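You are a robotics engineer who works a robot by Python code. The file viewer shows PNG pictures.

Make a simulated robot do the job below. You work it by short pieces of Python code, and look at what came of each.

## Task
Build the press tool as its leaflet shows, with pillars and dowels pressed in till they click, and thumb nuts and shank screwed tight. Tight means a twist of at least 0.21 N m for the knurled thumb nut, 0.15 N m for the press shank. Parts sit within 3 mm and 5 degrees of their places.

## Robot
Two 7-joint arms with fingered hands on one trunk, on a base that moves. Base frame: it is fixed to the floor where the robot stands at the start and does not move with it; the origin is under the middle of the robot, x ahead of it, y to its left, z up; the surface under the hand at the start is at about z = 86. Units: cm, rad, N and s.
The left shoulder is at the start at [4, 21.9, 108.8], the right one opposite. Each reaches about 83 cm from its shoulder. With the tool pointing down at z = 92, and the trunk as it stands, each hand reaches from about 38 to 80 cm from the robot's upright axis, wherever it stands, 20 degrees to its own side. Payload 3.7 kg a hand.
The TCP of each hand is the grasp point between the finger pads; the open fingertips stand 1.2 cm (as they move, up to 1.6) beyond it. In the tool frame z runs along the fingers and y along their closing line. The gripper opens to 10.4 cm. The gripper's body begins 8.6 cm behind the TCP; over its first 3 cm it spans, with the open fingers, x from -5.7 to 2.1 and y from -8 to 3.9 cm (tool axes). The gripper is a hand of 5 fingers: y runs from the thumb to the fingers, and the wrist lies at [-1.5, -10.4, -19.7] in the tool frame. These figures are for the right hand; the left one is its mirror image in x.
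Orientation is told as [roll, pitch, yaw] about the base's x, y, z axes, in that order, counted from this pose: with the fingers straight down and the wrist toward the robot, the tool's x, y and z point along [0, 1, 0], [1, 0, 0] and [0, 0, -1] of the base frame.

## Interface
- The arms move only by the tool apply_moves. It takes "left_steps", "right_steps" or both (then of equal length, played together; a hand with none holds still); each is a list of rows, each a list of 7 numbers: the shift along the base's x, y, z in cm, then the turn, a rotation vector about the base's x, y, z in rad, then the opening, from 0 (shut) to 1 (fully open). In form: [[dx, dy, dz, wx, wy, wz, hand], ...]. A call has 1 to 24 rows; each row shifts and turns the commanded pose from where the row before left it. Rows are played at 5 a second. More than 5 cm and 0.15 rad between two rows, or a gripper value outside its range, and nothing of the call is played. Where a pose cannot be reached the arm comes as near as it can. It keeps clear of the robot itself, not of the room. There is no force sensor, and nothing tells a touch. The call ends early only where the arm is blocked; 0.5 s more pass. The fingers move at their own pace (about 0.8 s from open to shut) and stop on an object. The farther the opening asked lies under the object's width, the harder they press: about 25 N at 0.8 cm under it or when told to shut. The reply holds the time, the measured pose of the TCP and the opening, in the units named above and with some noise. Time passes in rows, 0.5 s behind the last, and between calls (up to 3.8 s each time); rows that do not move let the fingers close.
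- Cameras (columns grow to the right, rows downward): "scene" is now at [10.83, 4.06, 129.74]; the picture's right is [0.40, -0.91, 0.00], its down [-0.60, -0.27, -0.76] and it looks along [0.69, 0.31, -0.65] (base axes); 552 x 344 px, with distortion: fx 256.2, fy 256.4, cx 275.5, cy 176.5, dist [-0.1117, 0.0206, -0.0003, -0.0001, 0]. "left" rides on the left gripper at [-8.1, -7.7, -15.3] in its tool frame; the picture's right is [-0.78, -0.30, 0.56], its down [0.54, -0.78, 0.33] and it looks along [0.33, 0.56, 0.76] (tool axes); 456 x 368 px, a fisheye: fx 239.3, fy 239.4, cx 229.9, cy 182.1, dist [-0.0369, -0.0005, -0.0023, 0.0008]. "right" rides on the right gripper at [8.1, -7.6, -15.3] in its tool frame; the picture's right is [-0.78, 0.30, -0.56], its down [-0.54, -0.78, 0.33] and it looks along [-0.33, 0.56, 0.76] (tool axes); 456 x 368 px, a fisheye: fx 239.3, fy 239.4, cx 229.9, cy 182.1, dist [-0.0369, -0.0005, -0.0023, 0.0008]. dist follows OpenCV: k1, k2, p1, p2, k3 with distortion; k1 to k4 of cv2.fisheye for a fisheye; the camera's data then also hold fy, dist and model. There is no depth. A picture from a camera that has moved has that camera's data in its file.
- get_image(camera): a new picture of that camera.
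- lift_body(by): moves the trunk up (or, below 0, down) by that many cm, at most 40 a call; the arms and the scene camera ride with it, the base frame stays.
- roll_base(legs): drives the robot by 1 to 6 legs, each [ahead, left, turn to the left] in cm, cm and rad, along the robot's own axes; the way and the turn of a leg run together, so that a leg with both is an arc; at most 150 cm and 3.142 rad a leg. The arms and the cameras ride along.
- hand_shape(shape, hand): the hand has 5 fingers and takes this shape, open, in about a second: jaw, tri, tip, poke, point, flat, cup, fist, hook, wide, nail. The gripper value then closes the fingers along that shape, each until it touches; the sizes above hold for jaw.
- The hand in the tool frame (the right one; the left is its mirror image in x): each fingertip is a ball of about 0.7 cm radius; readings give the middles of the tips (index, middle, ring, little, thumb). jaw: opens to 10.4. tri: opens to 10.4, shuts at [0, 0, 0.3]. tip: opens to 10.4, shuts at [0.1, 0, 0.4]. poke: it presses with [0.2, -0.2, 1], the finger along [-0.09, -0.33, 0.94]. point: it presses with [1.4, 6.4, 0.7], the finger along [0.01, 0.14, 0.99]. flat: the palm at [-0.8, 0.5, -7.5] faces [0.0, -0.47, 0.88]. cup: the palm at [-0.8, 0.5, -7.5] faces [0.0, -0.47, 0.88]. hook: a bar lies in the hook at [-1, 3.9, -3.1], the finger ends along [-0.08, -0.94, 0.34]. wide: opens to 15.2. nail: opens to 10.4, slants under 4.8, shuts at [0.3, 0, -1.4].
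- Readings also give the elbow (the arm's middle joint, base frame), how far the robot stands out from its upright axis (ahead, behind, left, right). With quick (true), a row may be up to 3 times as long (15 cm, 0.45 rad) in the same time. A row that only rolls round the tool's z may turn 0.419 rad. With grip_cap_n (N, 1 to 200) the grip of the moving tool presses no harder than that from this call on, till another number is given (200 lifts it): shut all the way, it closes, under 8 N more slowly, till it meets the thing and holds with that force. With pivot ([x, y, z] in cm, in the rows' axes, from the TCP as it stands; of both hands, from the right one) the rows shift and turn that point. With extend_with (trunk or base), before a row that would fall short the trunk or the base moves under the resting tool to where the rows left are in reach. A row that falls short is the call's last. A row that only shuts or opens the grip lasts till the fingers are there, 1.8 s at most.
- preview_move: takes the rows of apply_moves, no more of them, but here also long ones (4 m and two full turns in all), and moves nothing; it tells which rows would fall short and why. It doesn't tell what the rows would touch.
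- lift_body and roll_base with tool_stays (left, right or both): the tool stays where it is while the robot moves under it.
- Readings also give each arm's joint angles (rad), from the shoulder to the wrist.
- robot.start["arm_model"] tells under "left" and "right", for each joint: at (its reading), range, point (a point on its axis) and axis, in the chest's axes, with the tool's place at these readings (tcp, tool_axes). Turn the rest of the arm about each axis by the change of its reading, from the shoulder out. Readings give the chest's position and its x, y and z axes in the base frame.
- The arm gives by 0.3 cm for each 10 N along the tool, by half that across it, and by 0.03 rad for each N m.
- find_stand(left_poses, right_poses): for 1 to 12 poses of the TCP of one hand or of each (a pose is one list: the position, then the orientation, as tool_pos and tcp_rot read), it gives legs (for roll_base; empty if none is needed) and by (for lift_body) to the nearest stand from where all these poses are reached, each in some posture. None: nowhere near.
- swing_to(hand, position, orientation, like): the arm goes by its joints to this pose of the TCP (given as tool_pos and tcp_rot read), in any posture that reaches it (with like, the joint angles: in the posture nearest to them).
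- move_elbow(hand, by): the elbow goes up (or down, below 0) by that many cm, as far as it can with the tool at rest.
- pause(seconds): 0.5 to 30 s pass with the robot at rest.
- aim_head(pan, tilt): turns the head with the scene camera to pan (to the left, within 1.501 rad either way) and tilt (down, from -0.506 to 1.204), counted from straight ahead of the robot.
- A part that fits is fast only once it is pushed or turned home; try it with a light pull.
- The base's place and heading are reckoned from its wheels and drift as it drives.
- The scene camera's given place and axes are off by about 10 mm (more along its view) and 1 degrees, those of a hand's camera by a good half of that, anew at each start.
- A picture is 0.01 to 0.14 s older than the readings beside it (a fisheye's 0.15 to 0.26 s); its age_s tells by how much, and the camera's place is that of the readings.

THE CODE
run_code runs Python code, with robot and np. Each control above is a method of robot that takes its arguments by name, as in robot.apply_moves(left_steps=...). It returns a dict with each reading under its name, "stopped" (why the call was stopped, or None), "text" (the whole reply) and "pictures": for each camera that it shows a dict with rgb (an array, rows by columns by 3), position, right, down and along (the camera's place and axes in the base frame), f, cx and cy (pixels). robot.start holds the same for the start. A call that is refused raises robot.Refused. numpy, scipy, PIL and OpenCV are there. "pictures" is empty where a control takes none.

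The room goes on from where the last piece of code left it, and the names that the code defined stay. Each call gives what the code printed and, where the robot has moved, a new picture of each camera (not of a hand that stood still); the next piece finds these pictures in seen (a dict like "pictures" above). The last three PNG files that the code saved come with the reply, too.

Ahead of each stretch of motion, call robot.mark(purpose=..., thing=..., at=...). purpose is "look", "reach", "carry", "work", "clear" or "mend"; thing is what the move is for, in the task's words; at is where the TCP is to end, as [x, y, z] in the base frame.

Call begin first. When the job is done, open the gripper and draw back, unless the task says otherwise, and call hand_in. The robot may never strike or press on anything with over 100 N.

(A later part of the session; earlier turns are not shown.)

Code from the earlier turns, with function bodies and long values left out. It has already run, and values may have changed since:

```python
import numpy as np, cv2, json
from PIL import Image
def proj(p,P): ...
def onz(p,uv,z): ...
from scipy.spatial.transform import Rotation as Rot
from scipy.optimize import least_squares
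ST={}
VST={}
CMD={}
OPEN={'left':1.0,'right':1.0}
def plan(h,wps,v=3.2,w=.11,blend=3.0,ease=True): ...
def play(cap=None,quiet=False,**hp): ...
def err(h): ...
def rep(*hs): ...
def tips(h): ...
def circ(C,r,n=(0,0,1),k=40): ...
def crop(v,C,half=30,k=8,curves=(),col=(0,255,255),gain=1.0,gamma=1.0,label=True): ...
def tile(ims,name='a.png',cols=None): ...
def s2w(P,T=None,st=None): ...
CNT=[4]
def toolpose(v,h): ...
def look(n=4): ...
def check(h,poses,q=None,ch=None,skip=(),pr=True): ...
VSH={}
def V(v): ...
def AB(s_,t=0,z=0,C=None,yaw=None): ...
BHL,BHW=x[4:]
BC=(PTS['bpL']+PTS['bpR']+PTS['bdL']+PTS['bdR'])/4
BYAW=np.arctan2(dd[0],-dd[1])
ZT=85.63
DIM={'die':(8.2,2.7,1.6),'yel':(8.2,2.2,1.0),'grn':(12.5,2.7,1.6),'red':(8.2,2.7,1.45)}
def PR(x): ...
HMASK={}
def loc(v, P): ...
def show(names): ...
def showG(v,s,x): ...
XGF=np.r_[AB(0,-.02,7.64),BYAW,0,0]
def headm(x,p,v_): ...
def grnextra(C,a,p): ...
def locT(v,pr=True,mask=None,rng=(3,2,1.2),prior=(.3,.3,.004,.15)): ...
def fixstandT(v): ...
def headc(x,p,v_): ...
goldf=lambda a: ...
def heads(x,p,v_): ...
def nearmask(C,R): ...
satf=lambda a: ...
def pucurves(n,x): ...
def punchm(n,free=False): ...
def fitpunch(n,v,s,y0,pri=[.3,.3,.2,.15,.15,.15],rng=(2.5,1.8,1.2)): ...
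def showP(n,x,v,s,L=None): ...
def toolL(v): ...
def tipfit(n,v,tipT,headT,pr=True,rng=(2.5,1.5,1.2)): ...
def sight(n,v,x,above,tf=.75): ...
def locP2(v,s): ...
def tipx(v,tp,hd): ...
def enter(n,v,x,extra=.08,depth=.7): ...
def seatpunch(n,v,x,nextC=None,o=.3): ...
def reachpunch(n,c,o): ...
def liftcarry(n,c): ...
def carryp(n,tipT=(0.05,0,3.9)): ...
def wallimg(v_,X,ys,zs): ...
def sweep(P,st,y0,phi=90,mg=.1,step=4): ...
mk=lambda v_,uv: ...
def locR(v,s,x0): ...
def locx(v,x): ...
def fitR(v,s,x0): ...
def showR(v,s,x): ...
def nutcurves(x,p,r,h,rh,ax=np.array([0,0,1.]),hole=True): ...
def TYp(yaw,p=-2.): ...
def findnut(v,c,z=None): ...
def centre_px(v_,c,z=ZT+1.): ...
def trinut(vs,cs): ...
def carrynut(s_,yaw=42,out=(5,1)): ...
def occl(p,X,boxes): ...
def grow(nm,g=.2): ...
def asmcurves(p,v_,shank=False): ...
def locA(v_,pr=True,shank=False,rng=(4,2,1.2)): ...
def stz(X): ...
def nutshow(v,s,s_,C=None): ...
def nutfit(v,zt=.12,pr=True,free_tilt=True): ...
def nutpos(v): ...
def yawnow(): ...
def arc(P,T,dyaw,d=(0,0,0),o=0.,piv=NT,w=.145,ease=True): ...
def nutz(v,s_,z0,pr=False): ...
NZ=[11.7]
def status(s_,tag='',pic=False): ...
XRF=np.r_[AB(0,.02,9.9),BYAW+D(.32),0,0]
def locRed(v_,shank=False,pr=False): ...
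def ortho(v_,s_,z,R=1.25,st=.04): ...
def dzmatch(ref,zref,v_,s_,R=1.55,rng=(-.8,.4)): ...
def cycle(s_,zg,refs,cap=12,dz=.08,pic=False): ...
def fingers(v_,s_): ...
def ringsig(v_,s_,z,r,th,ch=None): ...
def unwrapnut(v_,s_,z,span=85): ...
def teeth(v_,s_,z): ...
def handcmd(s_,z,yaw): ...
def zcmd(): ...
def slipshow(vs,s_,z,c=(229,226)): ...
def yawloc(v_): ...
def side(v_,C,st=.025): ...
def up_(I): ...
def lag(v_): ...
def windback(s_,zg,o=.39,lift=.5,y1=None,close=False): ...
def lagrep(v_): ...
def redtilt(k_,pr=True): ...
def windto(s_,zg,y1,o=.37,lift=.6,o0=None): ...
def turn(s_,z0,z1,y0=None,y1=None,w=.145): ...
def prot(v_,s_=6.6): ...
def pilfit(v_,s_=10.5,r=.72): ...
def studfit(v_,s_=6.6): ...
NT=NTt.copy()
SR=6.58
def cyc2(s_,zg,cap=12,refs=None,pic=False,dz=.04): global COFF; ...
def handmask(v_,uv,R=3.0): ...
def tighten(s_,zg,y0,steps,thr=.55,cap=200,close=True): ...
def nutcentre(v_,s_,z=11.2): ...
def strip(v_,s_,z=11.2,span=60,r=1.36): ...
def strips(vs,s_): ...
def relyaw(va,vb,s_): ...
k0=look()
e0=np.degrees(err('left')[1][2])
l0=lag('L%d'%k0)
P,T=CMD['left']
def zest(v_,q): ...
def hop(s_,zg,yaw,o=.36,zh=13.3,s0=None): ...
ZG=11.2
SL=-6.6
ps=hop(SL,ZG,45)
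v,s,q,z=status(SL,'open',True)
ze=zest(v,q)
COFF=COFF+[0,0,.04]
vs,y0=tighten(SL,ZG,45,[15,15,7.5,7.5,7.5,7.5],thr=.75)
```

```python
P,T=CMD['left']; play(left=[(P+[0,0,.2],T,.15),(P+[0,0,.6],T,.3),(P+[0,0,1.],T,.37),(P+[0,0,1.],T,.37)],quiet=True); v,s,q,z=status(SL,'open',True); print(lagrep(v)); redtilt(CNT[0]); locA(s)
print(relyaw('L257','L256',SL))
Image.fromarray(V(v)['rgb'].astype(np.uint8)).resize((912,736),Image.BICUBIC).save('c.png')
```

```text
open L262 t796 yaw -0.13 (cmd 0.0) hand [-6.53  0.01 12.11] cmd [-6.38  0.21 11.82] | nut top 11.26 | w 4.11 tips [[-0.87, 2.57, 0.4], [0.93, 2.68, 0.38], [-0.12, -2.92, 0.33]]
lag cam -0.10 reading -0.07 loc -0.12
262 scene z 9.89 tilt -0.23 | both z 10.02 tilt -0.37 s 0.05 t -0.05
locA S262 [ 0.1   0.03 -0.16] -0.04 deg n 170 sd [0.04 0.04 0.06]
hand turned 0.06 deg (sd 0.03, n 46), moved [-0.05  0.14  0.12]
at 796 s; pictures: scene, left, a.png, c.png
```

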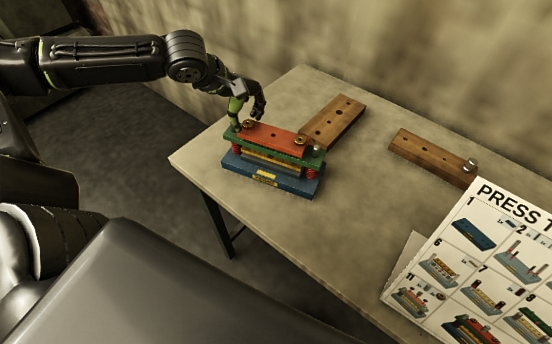

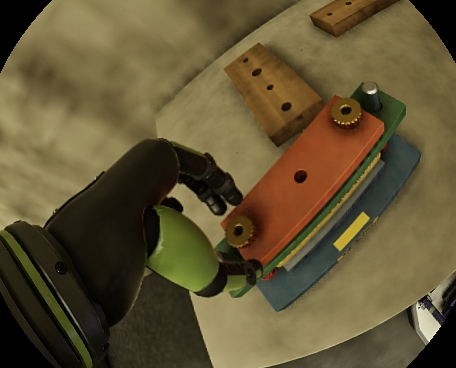

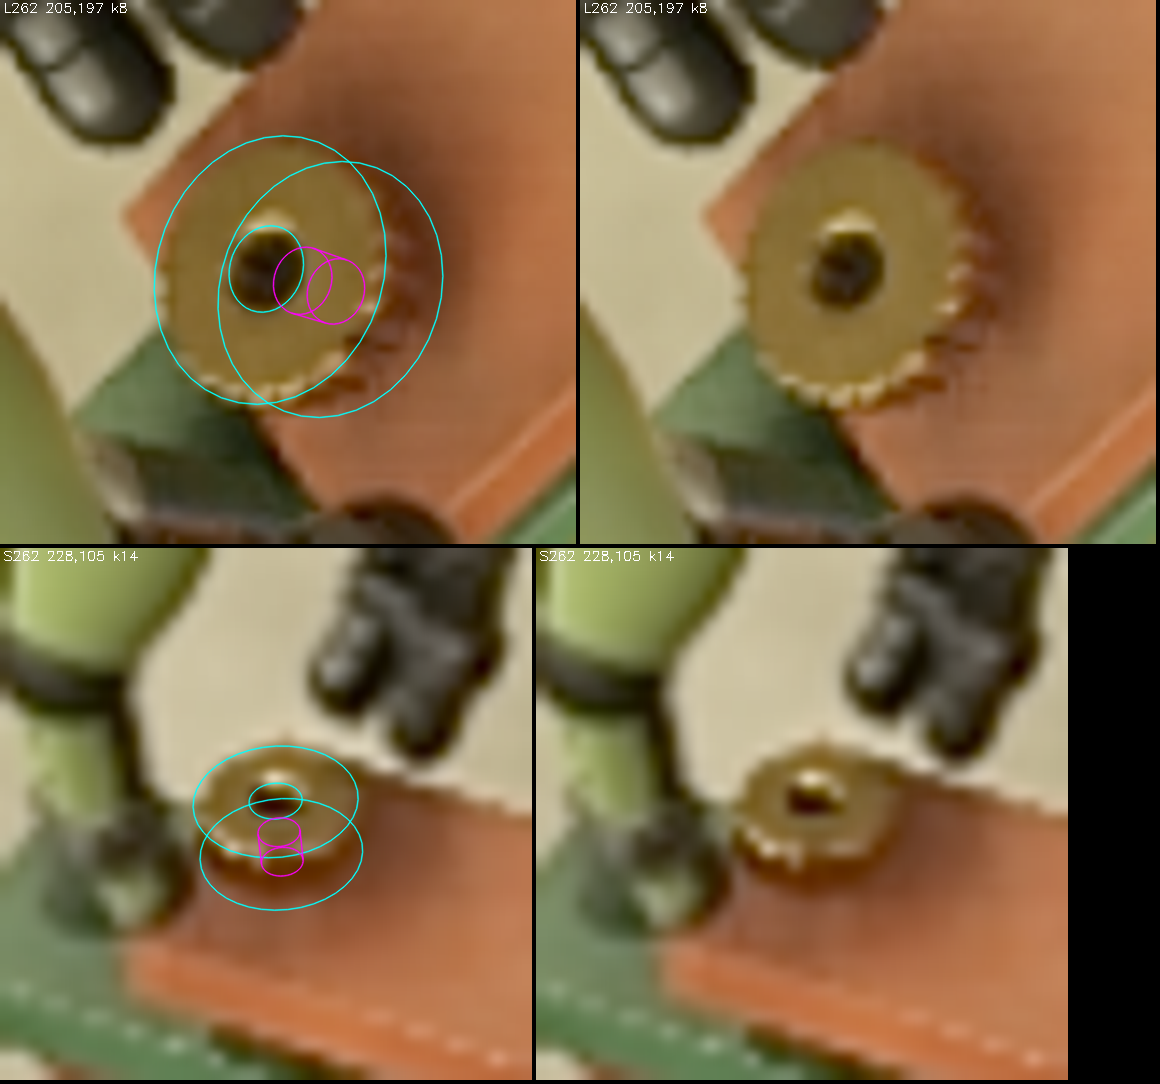

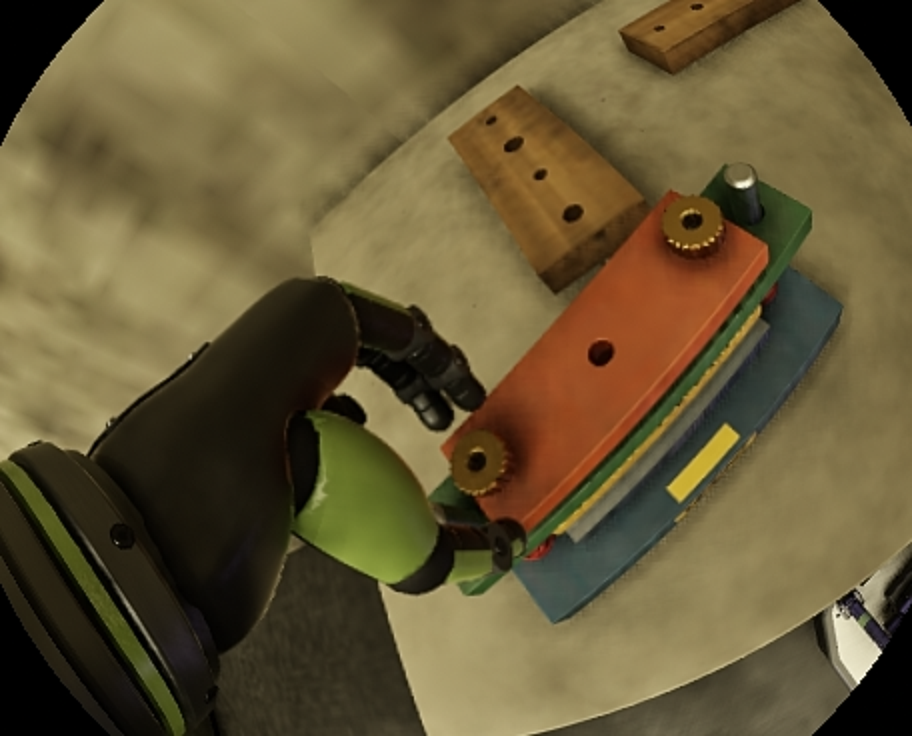

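```python
def pull(s_,zg,y0=45,steps=(10,7,7),thr=.8):
    P,T=handcmd(s_,zg,y0); play(left=[(P,T,OPEN['left'])]*(0 if np.allclose(P,CMD['left'][0],atol=.02) else 1)+[(P,T,0.)]*7,cap=200,quiet=True); v,s,q,z=status(s_,'grip'); print('  ',lagrep(v)); vs=[v]
    for d_ in steps:
        p2=turn(s_,zg,zg,y0,y0-d_,w=.07); y0-=d_; play(left=p2+p2[-1:],quiet=True); v,s,q,z=status(s_,'%g'%y0); print('  ',lagrep(v)); vs.append(v)
        if ST['left_fingertips'][4][0]>.3 or q[2]>zg+.45: break
    P,T=CMD['left']; play(left=[(P,T,.35),(P,T,.35)],quiet=True); v2,s,q,z=status(s_,'open'); print('  ',lagrep(v2)); print('  ',relyaw(v,v2,s_)); return vs+[v2]
play(left=windto(SL,ZG,45,o=.35,lift=.6),quiet=True); vA,s,q,z=status(SL,'open'); ze=zest(vA,q); print(ze); COFF=COFF+AB((SL-q[0])*.5,-q[1]*.5,np.clip(11.19-ze,-.15,.15))-BC
vs=pull(SL,ZG)
tile([crop(v_,(234,228),(30,32),7,gamma=.6) for v_ in ['L256',vA]+vs],'b.png',cols=4); strips(['L256',vA]+vs,SL)
```

```text
open L263 t798 yaw 44.91 (cmd 45.0) hand [-6.42  0.03 11.22] cmd [-6.38  0.21 10.82] | nut top 11.33 | w 3.66 tips [[-0.77, 2.5, 0.4], [0.93, 2.68, 0.38], [0.01, -2.6, 0.32]]
   z loc 11.22 raw 11.19 reading 11.33
11.197567089241991
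grip L264 t800 yaw 44.92 (cmd 45.0) hand [-6.56  0.05 11.21] cmd [-6.47  0.2  10.81] | nut top 11.25 | w 1.68 tips [[-1.17, 1.46, 0.35], [0.95, 1.64, 0.22], [-0.01, -1.79, 0.33]]
   lag cam -0.12 reading -0.15 loc -0.08
35 L265 t801 yaw 35.97 (cmd 35.0) hand [-6.6   0.03 11.23] cmd [-6.47  0.2  10.81] | nut top 11.30 | w 1.68 tips [[-0.86, 1.49, 0.39], [1.0, 1.48, 0.25], [-0.32, -1.8, 0.24]]
   lag cam 0.19 reading 0.28 loc 0.95
28 L266 t803 yaw 28.23 (cmd 28.0) hand [-6.54  0.06 11.19] cmd [-6.47  0.2  10.81] | nut top 11.24 | w 1.65 tips [[-0.93, 1.41, 0.44], [0.9, 1.6, 0.3], [-0.29, -1.67, 0.35]]
   lag cam 0.20 reading 0.17 loc 0.23
21 L267 t804 yaw 21.13 (cmd 21.0) hand [-6.32  0.07 11.22] cmd [-6.47  0.2  10.81] | nut top 11.32 | w 1.65 tips [[-0.79, 1.37, 0.45], [0.9, 1.6, 0.3], [-0.29, -1.67, 0.35]]
   lag cam 0.10 reading 0.07 loc 0.13
open L268 t805 yaw 20.83 (cmd 21.0) hand [-6.59  0.04 11.19] cmd [-6.47  0.2  10.81] | nut top 11.30 | w 3.66 tips [[-0.94, 2.49, 0.42], [0.77, 2.58, 0.44], [-0.02, -2.63, 0.26]]
   lag cam -0.12 reading -0.05 loc -0.18
   hand turned -0.20 deg (sd 0.02, n 115), moved [-0.12  0.26 -0.03]
L256 yaw 44.8 phase [4.4, 3.0] amp [7.4, 1.7]
L263 yaw 44.9 phase [0.9, 13.2] amp [5.4, 3.9]
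L264 yaw 44.9 phase [6.3, 7.9] amp [8.3, 5.3]
L265 yaw 35.2 phase [1.7, 4.2] amp [6.9, 6.9]
L266 yaw 28.2 phase [3.6, 5.0] amp [6.5, 2.3]
L267 yaw 21.1 phase [0.2, 1.6] amp [3.0, 4.5]
L268 yaw 20.9 phase [0.2, 14.6] amp [8.5, 4.0]
at 805 s; pictures: scene, left, b.png, a.png
```

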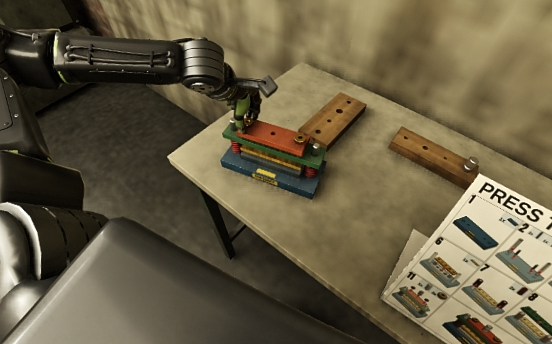

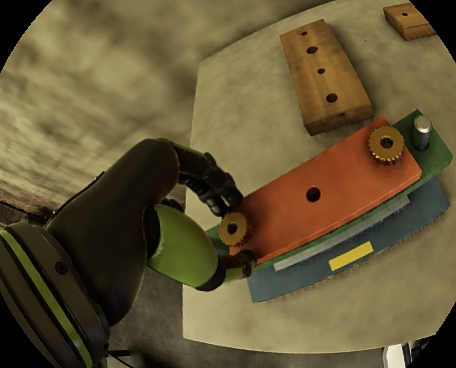

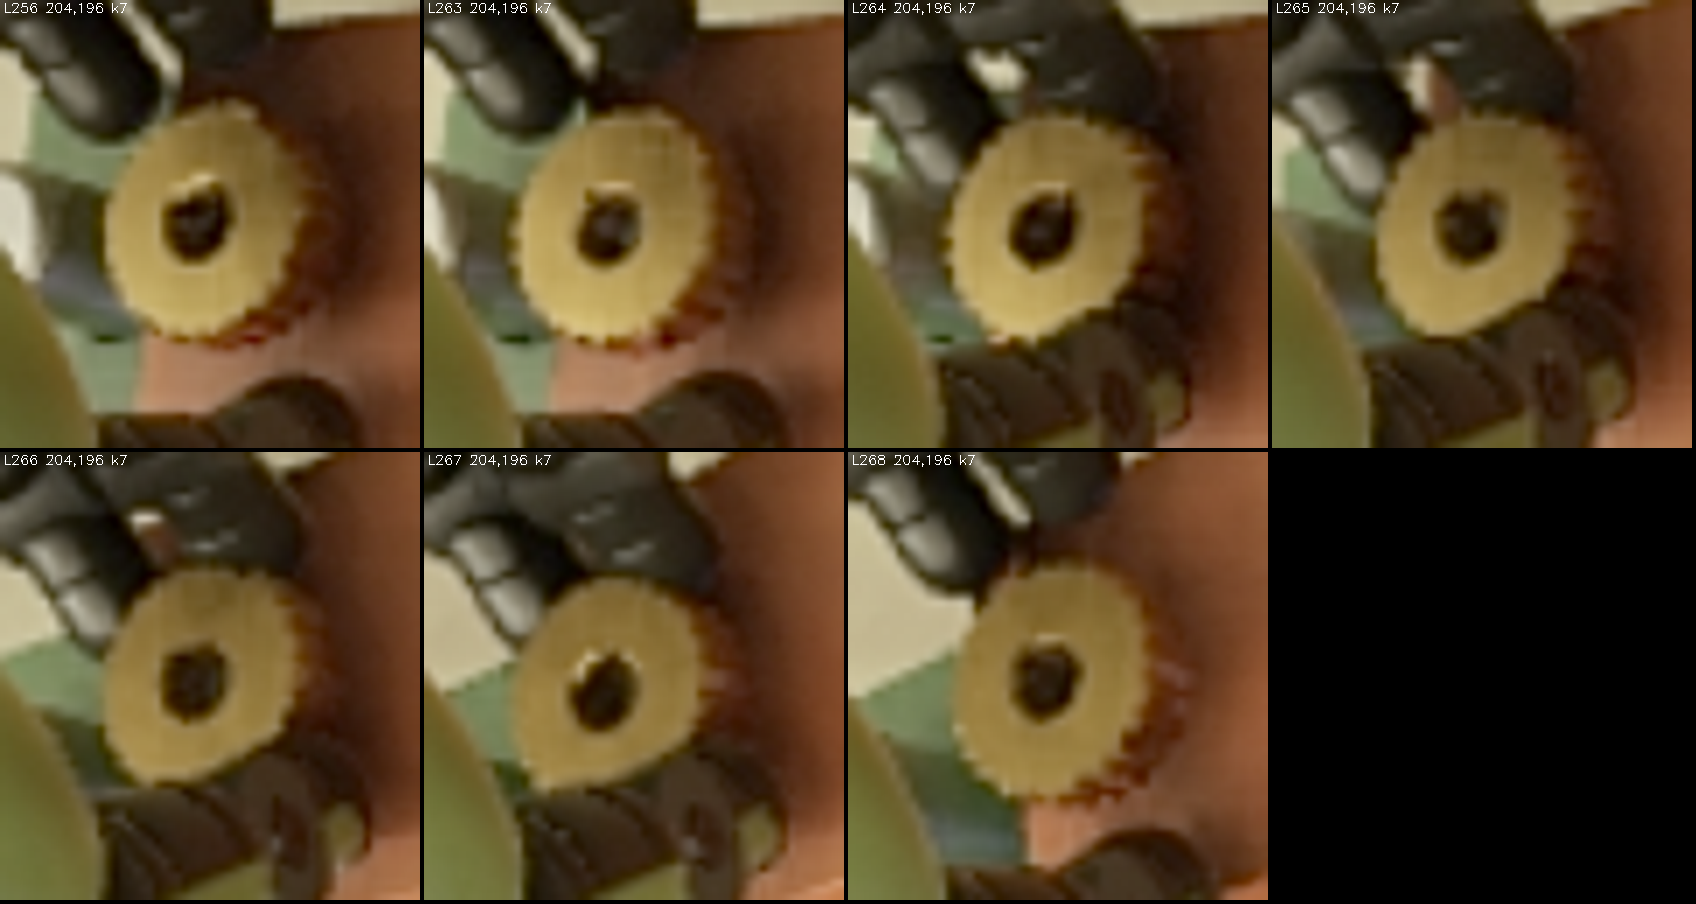

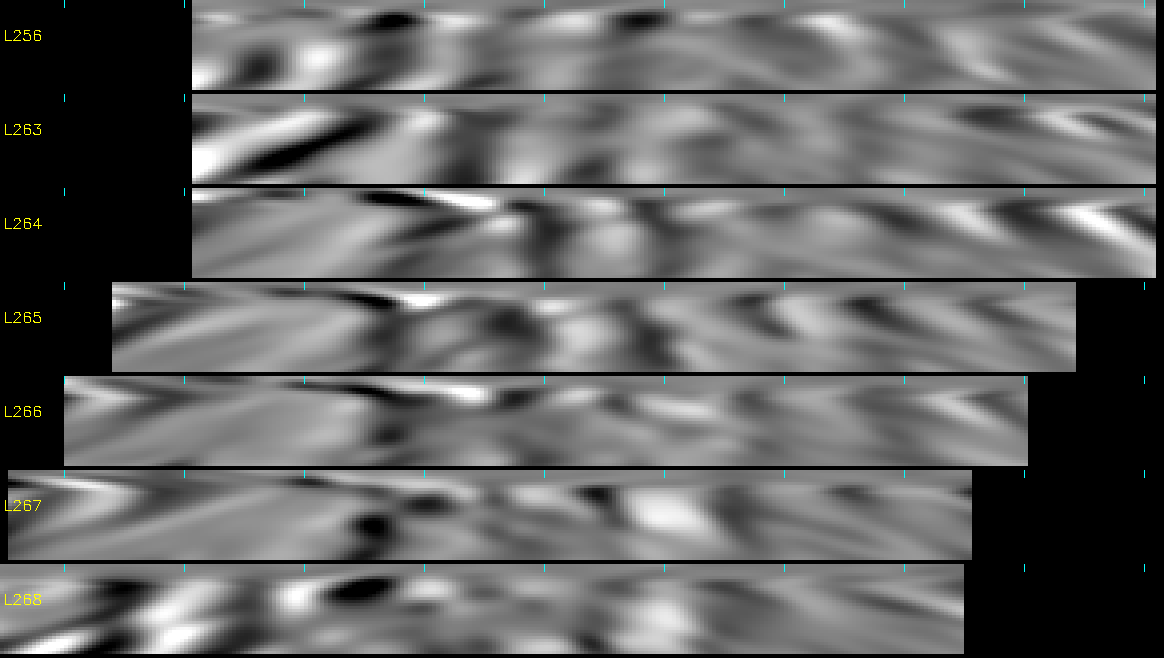

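```python
def fingers2(k_,s_):
    v_='L%d'%k_; P,T=toolpose(v_,'left'); VSH.pop('S%d'%k_,None); locA('S%d'%k_,pr=False); locA(v_,pr=False); P=loc(v_,P); p=V('S%d'%k_); out=[]
    for i in(0,1,4):
        C=P+T@np.array(VST[v_]['left_fingertips'][i]); out+=[circ(C,.7,C-p['position'])]
    return out+[(circ(AB(s_,0,11.23),1.35),(255,0,255))]
L_=((238,6.6),(239,6.6),(251,6.6),(255,6.6),(210,-6.6),(201,-6.6))
ims=[]
for k_,s_ in L_: ims.append(crop('S%d'%k_,AB(s_,0,11.6),(24,18),13,fingers2(k_,s_),gamma=.5))
tile(ims,cols=3)
tile([crop('S%d'%k_,AB(s_,0,11.6),(24,18),13,gamma=.5) for k_,s_ in L_],'b.png',cols=3)
print(robot.start['text'][:200]); print([k for k in robot.start]); print(ST.get("left joints allow a turn about the tool's z of"))
```

```text
t: 0.0
left_tool_pos: [30.64, 29.86, 119.0]
left_tcp_rot: [-0.001, -0.001, 0.003]
left_grip_width: 10.35
left_shape: jaw
left_fingertips: [[-0.64, 5.87, 0.31], [1.12, 5.88, 0.38], [2.81, 6.06, -0.08],
['stopped', 'text', 't', 'left_tool_pos', 'left_tcp_rot', 'left_grip_width', 'left_shape', 'left_fingertips', 'left_joint angles', 'left_elbow', 'right_tool_pos', 'right_tcp_rot', 'right_grip_width', 'right_shape', 'right_fingertips', 'right_joint angles', 'right_elbow', 'trunk travel left (down, up)', 'robot x, y, heading', 'stands out', 'chest position', 'chest axes', 'head pan, tilt', 'pictures', 'arm_model']
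[3.84, -2.269]
at 805 s; pictures: a.png, b.png
```

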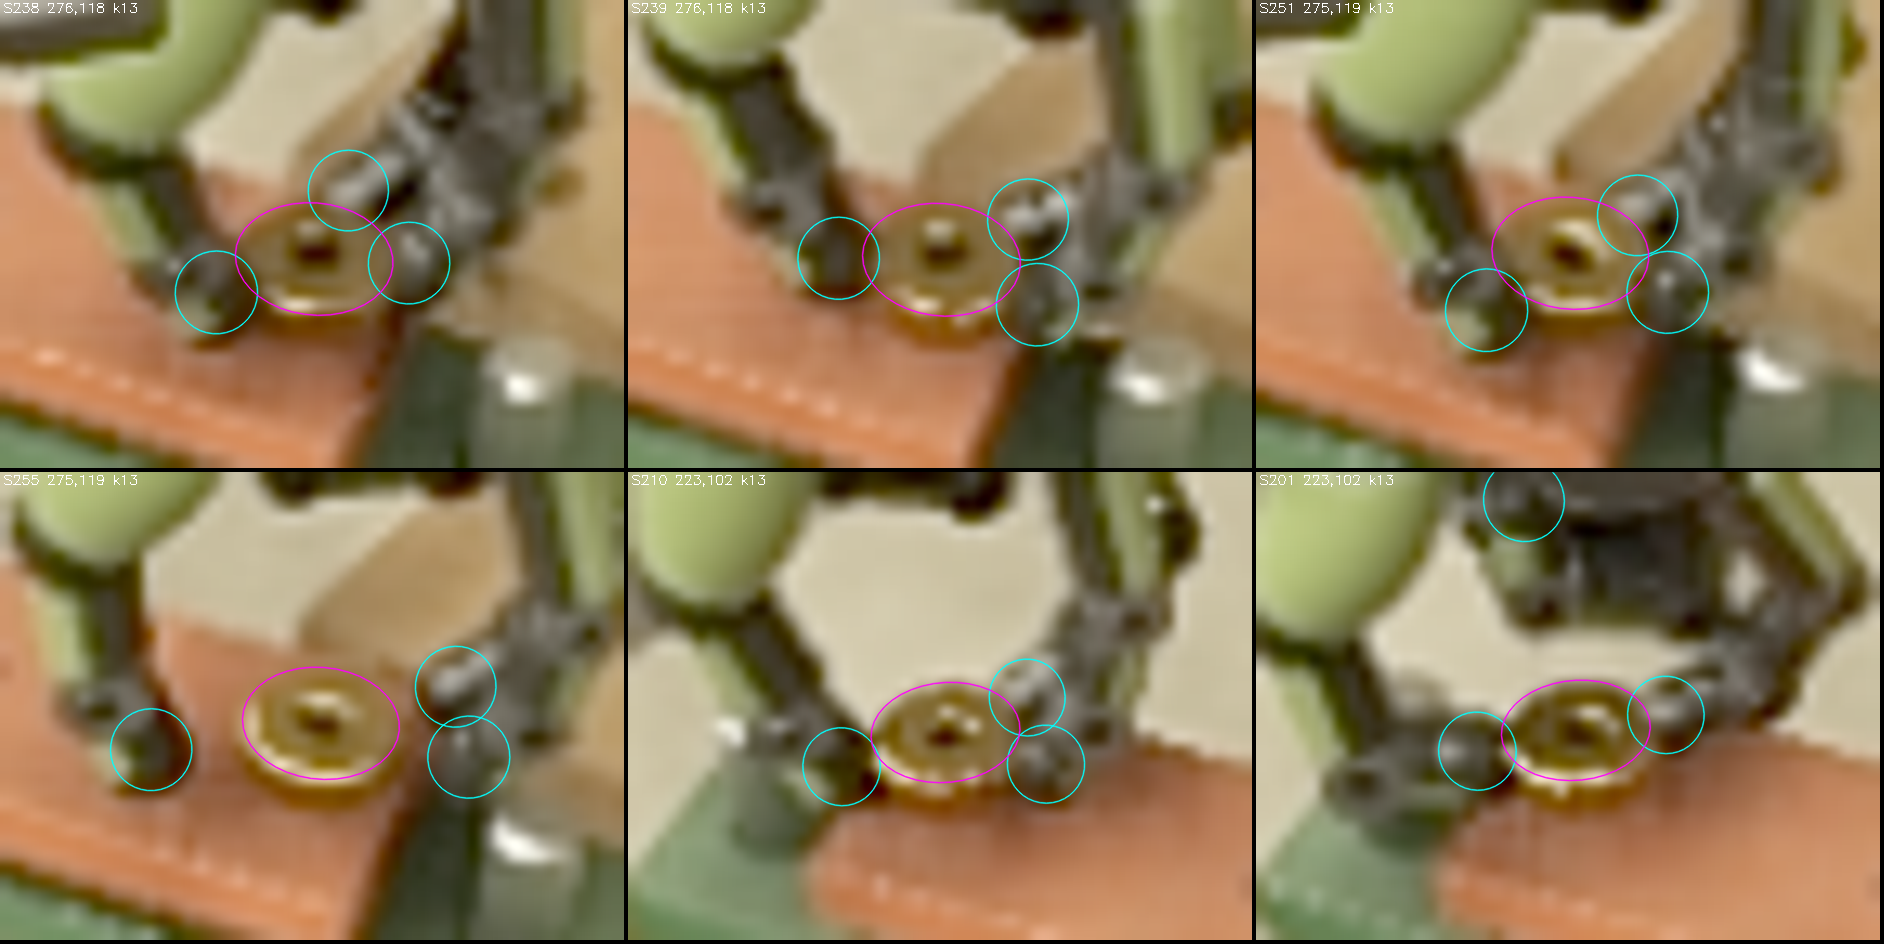

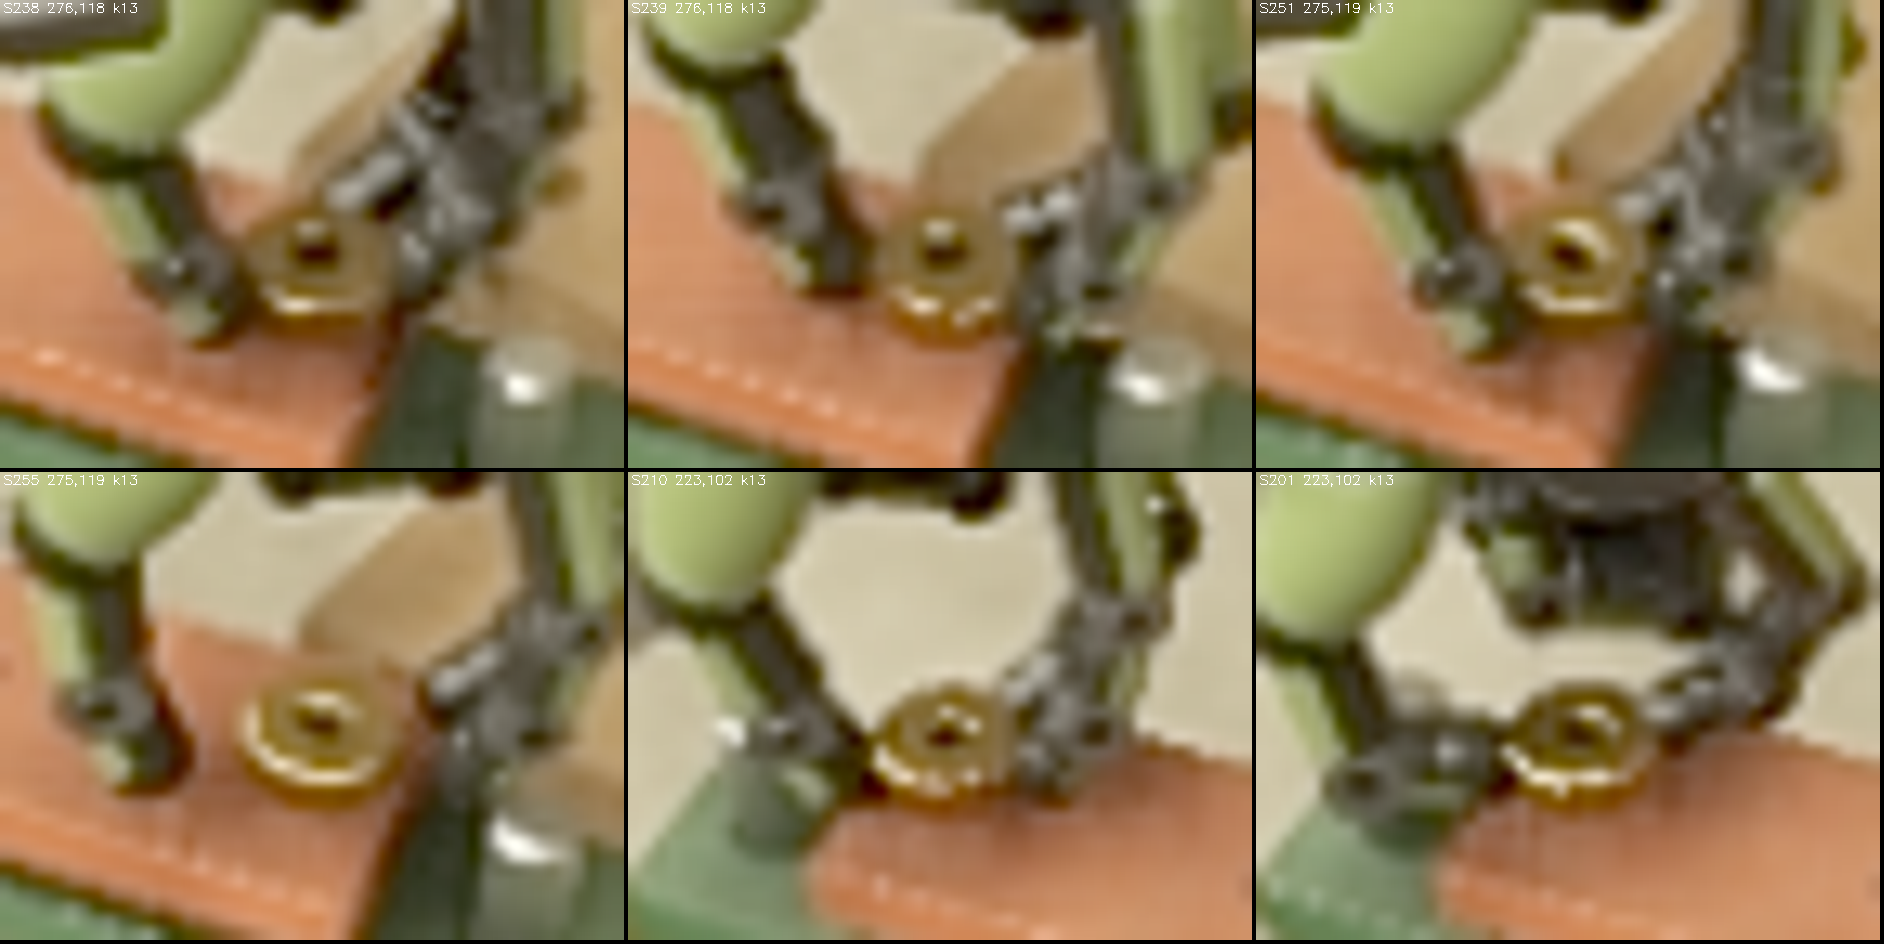

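```python
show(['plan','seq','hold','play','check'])
k=look(); v='L%d'%k; s='S%d'%k; print(k); rep('left'); tips('left')
tile([crop(s,(276,172),(276,172),2,gamma=.8)],'a.png'); tile([crop(v,(228,184),(228,184),2,gamma=.7)],'b.png')
```

```text
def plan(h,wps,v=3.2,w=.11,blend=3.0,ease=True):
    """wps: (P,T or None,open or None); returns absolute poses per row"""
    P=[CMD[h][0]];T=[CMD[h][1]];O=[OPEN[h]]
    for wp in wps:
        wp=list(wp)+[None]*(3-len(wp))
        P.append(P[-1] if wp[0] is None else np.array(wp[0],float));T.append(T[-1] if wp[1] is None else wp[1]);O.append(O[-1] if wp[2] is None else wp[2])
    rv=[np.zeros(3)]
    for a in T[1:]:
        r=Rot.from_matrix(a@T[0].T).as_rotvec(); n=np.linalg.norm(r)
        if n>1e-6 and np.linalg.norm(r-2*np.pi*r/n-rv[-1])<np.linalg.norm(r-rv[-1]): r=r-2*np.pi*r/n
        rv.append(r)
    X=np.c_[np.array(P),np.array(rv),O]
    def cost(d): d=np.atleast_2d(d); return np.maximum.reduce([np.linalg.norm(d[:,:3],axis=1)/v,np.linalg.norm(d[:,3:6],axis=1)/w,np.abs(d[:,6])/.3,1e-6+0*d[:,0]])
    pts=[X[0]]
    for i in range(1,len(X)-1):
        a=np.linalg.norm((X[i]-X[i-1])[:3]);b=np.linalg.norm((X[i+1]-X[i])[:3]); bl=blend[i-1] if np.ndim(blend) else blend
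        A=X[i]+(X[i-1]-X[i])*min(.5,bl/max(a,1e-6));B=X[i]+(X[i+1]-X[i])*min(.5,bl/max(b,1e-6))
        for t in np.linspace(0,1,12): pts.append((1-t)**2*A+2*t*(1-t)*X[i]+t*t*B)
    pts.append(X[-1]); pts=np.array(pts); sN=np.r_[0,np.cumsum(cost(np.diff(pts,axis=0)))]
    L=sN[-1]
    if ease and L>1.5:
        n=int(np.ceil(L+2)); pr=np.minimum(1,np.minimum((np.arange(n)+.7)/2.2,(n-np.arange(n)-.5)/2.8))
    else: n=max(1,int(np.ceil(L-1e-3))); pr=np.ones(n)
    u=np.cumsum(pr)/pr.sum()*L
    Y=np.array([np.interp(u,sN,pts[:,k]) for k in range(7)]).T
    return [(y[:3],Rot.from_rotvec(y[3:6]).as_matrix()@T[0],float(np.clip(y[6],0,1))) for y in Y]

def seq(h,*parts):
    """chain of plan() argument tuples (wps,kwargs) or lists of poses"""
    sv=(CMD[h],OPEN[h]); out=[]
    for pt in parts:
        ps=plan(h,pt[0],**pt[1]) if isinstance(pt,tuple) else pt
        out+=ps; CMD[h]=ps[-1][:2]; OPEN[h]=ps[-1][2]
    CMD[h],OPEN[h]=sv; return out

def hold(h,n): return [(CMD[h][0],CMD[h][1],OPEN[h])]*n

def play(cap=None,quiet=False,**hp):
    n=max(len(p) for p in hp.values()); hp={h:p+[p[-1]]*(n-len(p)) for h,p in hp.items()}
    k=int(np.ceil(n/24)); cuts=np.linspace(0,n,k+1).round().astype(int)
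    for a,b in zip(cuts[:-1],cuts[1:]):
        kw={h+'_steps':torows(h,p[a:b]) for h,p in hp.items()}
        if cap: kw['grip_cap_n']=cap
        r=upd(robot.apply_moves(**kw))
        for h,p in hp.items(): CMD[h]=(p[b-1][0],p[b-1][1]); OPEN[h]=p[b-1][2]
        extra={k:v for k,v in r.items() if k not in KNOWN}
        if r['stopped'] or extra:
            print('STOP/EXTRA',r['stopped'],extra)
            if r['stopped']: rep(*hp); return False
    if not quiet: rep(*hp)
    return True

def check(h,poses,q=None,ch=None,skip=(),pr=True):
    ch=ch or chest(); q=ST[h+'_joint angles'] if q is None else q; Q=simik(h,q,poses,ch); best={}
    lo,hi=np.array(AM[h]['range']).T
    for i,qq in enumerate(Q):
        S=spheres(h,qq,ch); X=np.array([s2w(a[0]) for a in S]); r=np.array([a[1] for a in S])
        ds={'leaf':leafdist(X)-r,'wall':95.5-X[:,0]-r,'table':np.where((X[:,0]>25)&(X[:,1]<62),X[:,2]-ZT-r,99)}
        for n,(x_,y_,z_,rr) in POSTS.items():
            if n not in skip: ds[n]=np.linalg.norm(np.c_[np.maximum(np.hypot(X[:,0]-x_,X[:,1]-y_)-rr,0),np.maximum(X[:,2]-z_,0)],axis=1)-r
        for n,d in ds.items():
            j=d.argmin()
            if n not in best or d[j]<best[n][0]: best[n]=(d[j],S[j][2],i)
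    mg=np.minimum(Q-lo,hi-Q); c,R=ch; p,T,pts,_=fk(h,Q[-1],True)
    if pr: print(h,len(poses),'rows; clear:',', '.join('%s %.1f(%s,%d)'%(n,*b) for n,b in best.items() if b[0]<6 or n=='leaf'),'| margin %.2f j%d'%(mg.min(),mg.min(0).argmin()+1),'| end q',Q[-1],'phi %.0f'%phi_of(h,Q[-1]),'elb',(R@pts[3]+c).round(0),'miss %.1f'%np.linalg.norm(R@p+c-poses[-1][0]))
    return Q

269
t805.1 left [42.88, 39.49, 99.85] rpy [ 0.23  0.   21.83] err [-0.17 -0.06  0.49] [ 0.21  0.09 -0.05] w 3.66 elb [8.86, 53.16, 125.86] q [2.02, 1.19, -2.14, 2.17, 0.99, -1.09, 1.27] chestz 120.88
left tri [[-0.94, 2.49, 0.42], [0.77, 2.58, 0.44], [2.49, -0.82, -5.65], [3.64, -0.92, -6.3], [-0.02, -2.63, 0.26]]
at 805 s; pictures: a.png, b.png
```

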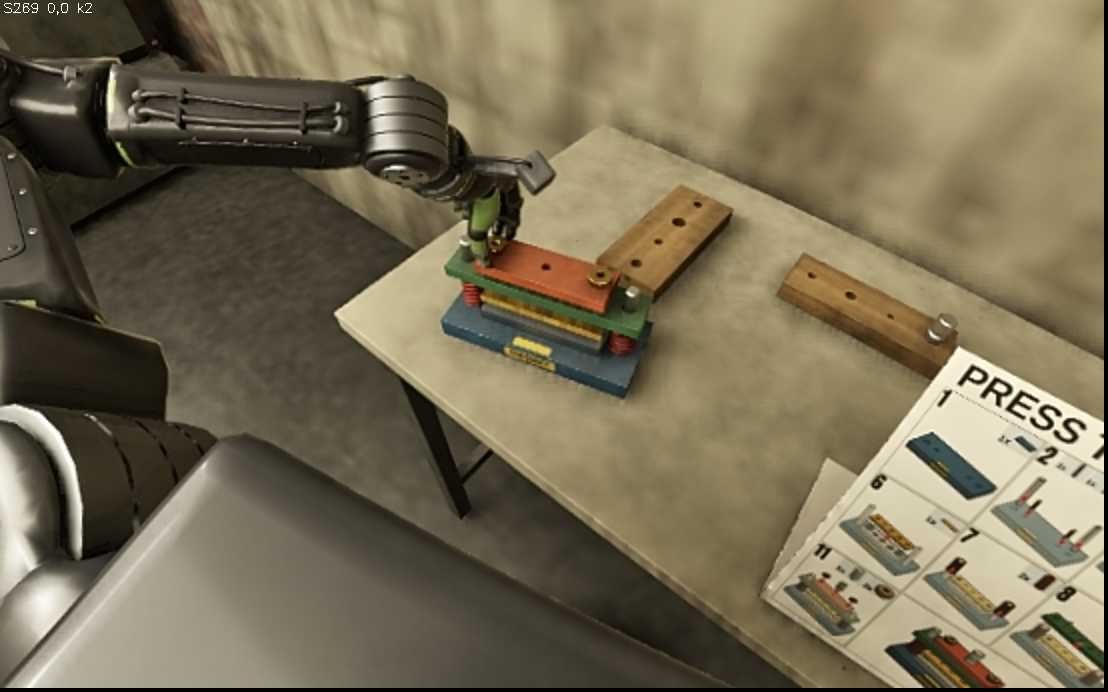

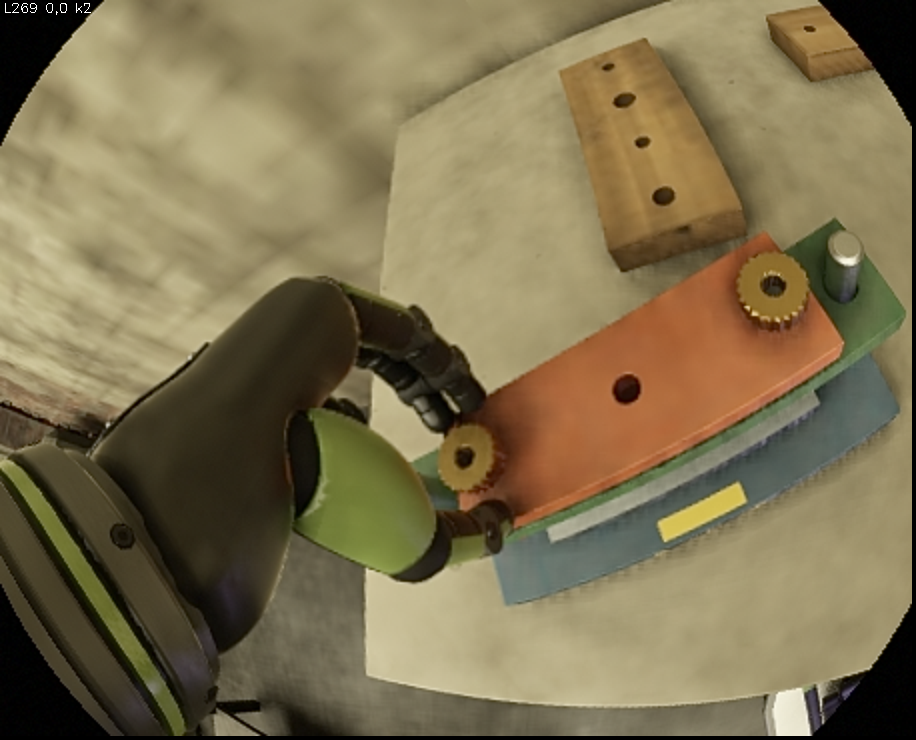

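```python
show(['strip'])
from scipy.ndimage import map_coordinates
def nutrect(v_,s_,z=11.2,half=2.0,n=200):
    p=V(v_); g=np.linspace(-half,half,n); S_,T_=np.meshgrid(g,-g); O=AB(s_,0,z); es=AB(1,0,0)-BC; et=AB(0,1,0)-BC
    X=O+S_[...,None]*es+T_[...,None]*et; uv=proj(p,X); A=np.asarray(p['rgb'],float)
    return np.stack([map_coordinates(A[...,c],[uv[...,1],uv[...,0]],order=3) for c in range(3)],-1)
ims=[]
for k_ in list(range(256,270)):
    v_='L%d'%k_
    if v_ not in VSH: locA(v_,pr=False)
    im=np.clip(255*(np.clip(nutrect(v_,SL),0,255)/255*1.3)**.7,0,255).astype(np.uint8).copy(); cv2.putText(im,v_,(3,12),0,.45,(255,255,255),1); ims.append(im)
tile(ims,'a.png',cols=5)
```

```text
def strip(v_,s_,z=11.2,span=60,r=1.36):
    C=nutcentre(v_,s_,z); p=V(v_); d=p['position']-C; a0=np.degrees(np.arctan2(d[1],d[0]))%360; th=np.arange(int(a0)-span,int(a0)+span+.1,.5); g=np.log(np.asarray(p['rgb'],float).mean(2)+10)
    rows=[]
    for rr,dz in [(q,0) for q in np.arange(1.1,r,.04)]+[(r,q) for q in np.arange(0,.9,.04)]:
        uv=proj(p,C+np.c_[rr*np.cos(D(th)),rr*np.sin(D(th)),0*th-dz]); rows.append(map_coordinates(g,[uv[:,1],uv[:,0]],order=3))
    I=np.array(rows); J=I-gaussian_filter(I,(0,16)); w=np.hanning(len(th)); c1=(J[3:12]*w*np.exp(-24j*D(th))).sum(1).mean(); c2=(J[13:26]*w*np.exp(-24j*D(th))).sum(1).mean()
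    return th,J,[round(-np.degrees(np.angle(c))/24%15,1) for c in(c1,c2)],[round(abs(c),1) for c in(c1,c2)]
at 805 s; pictures: a.png
```

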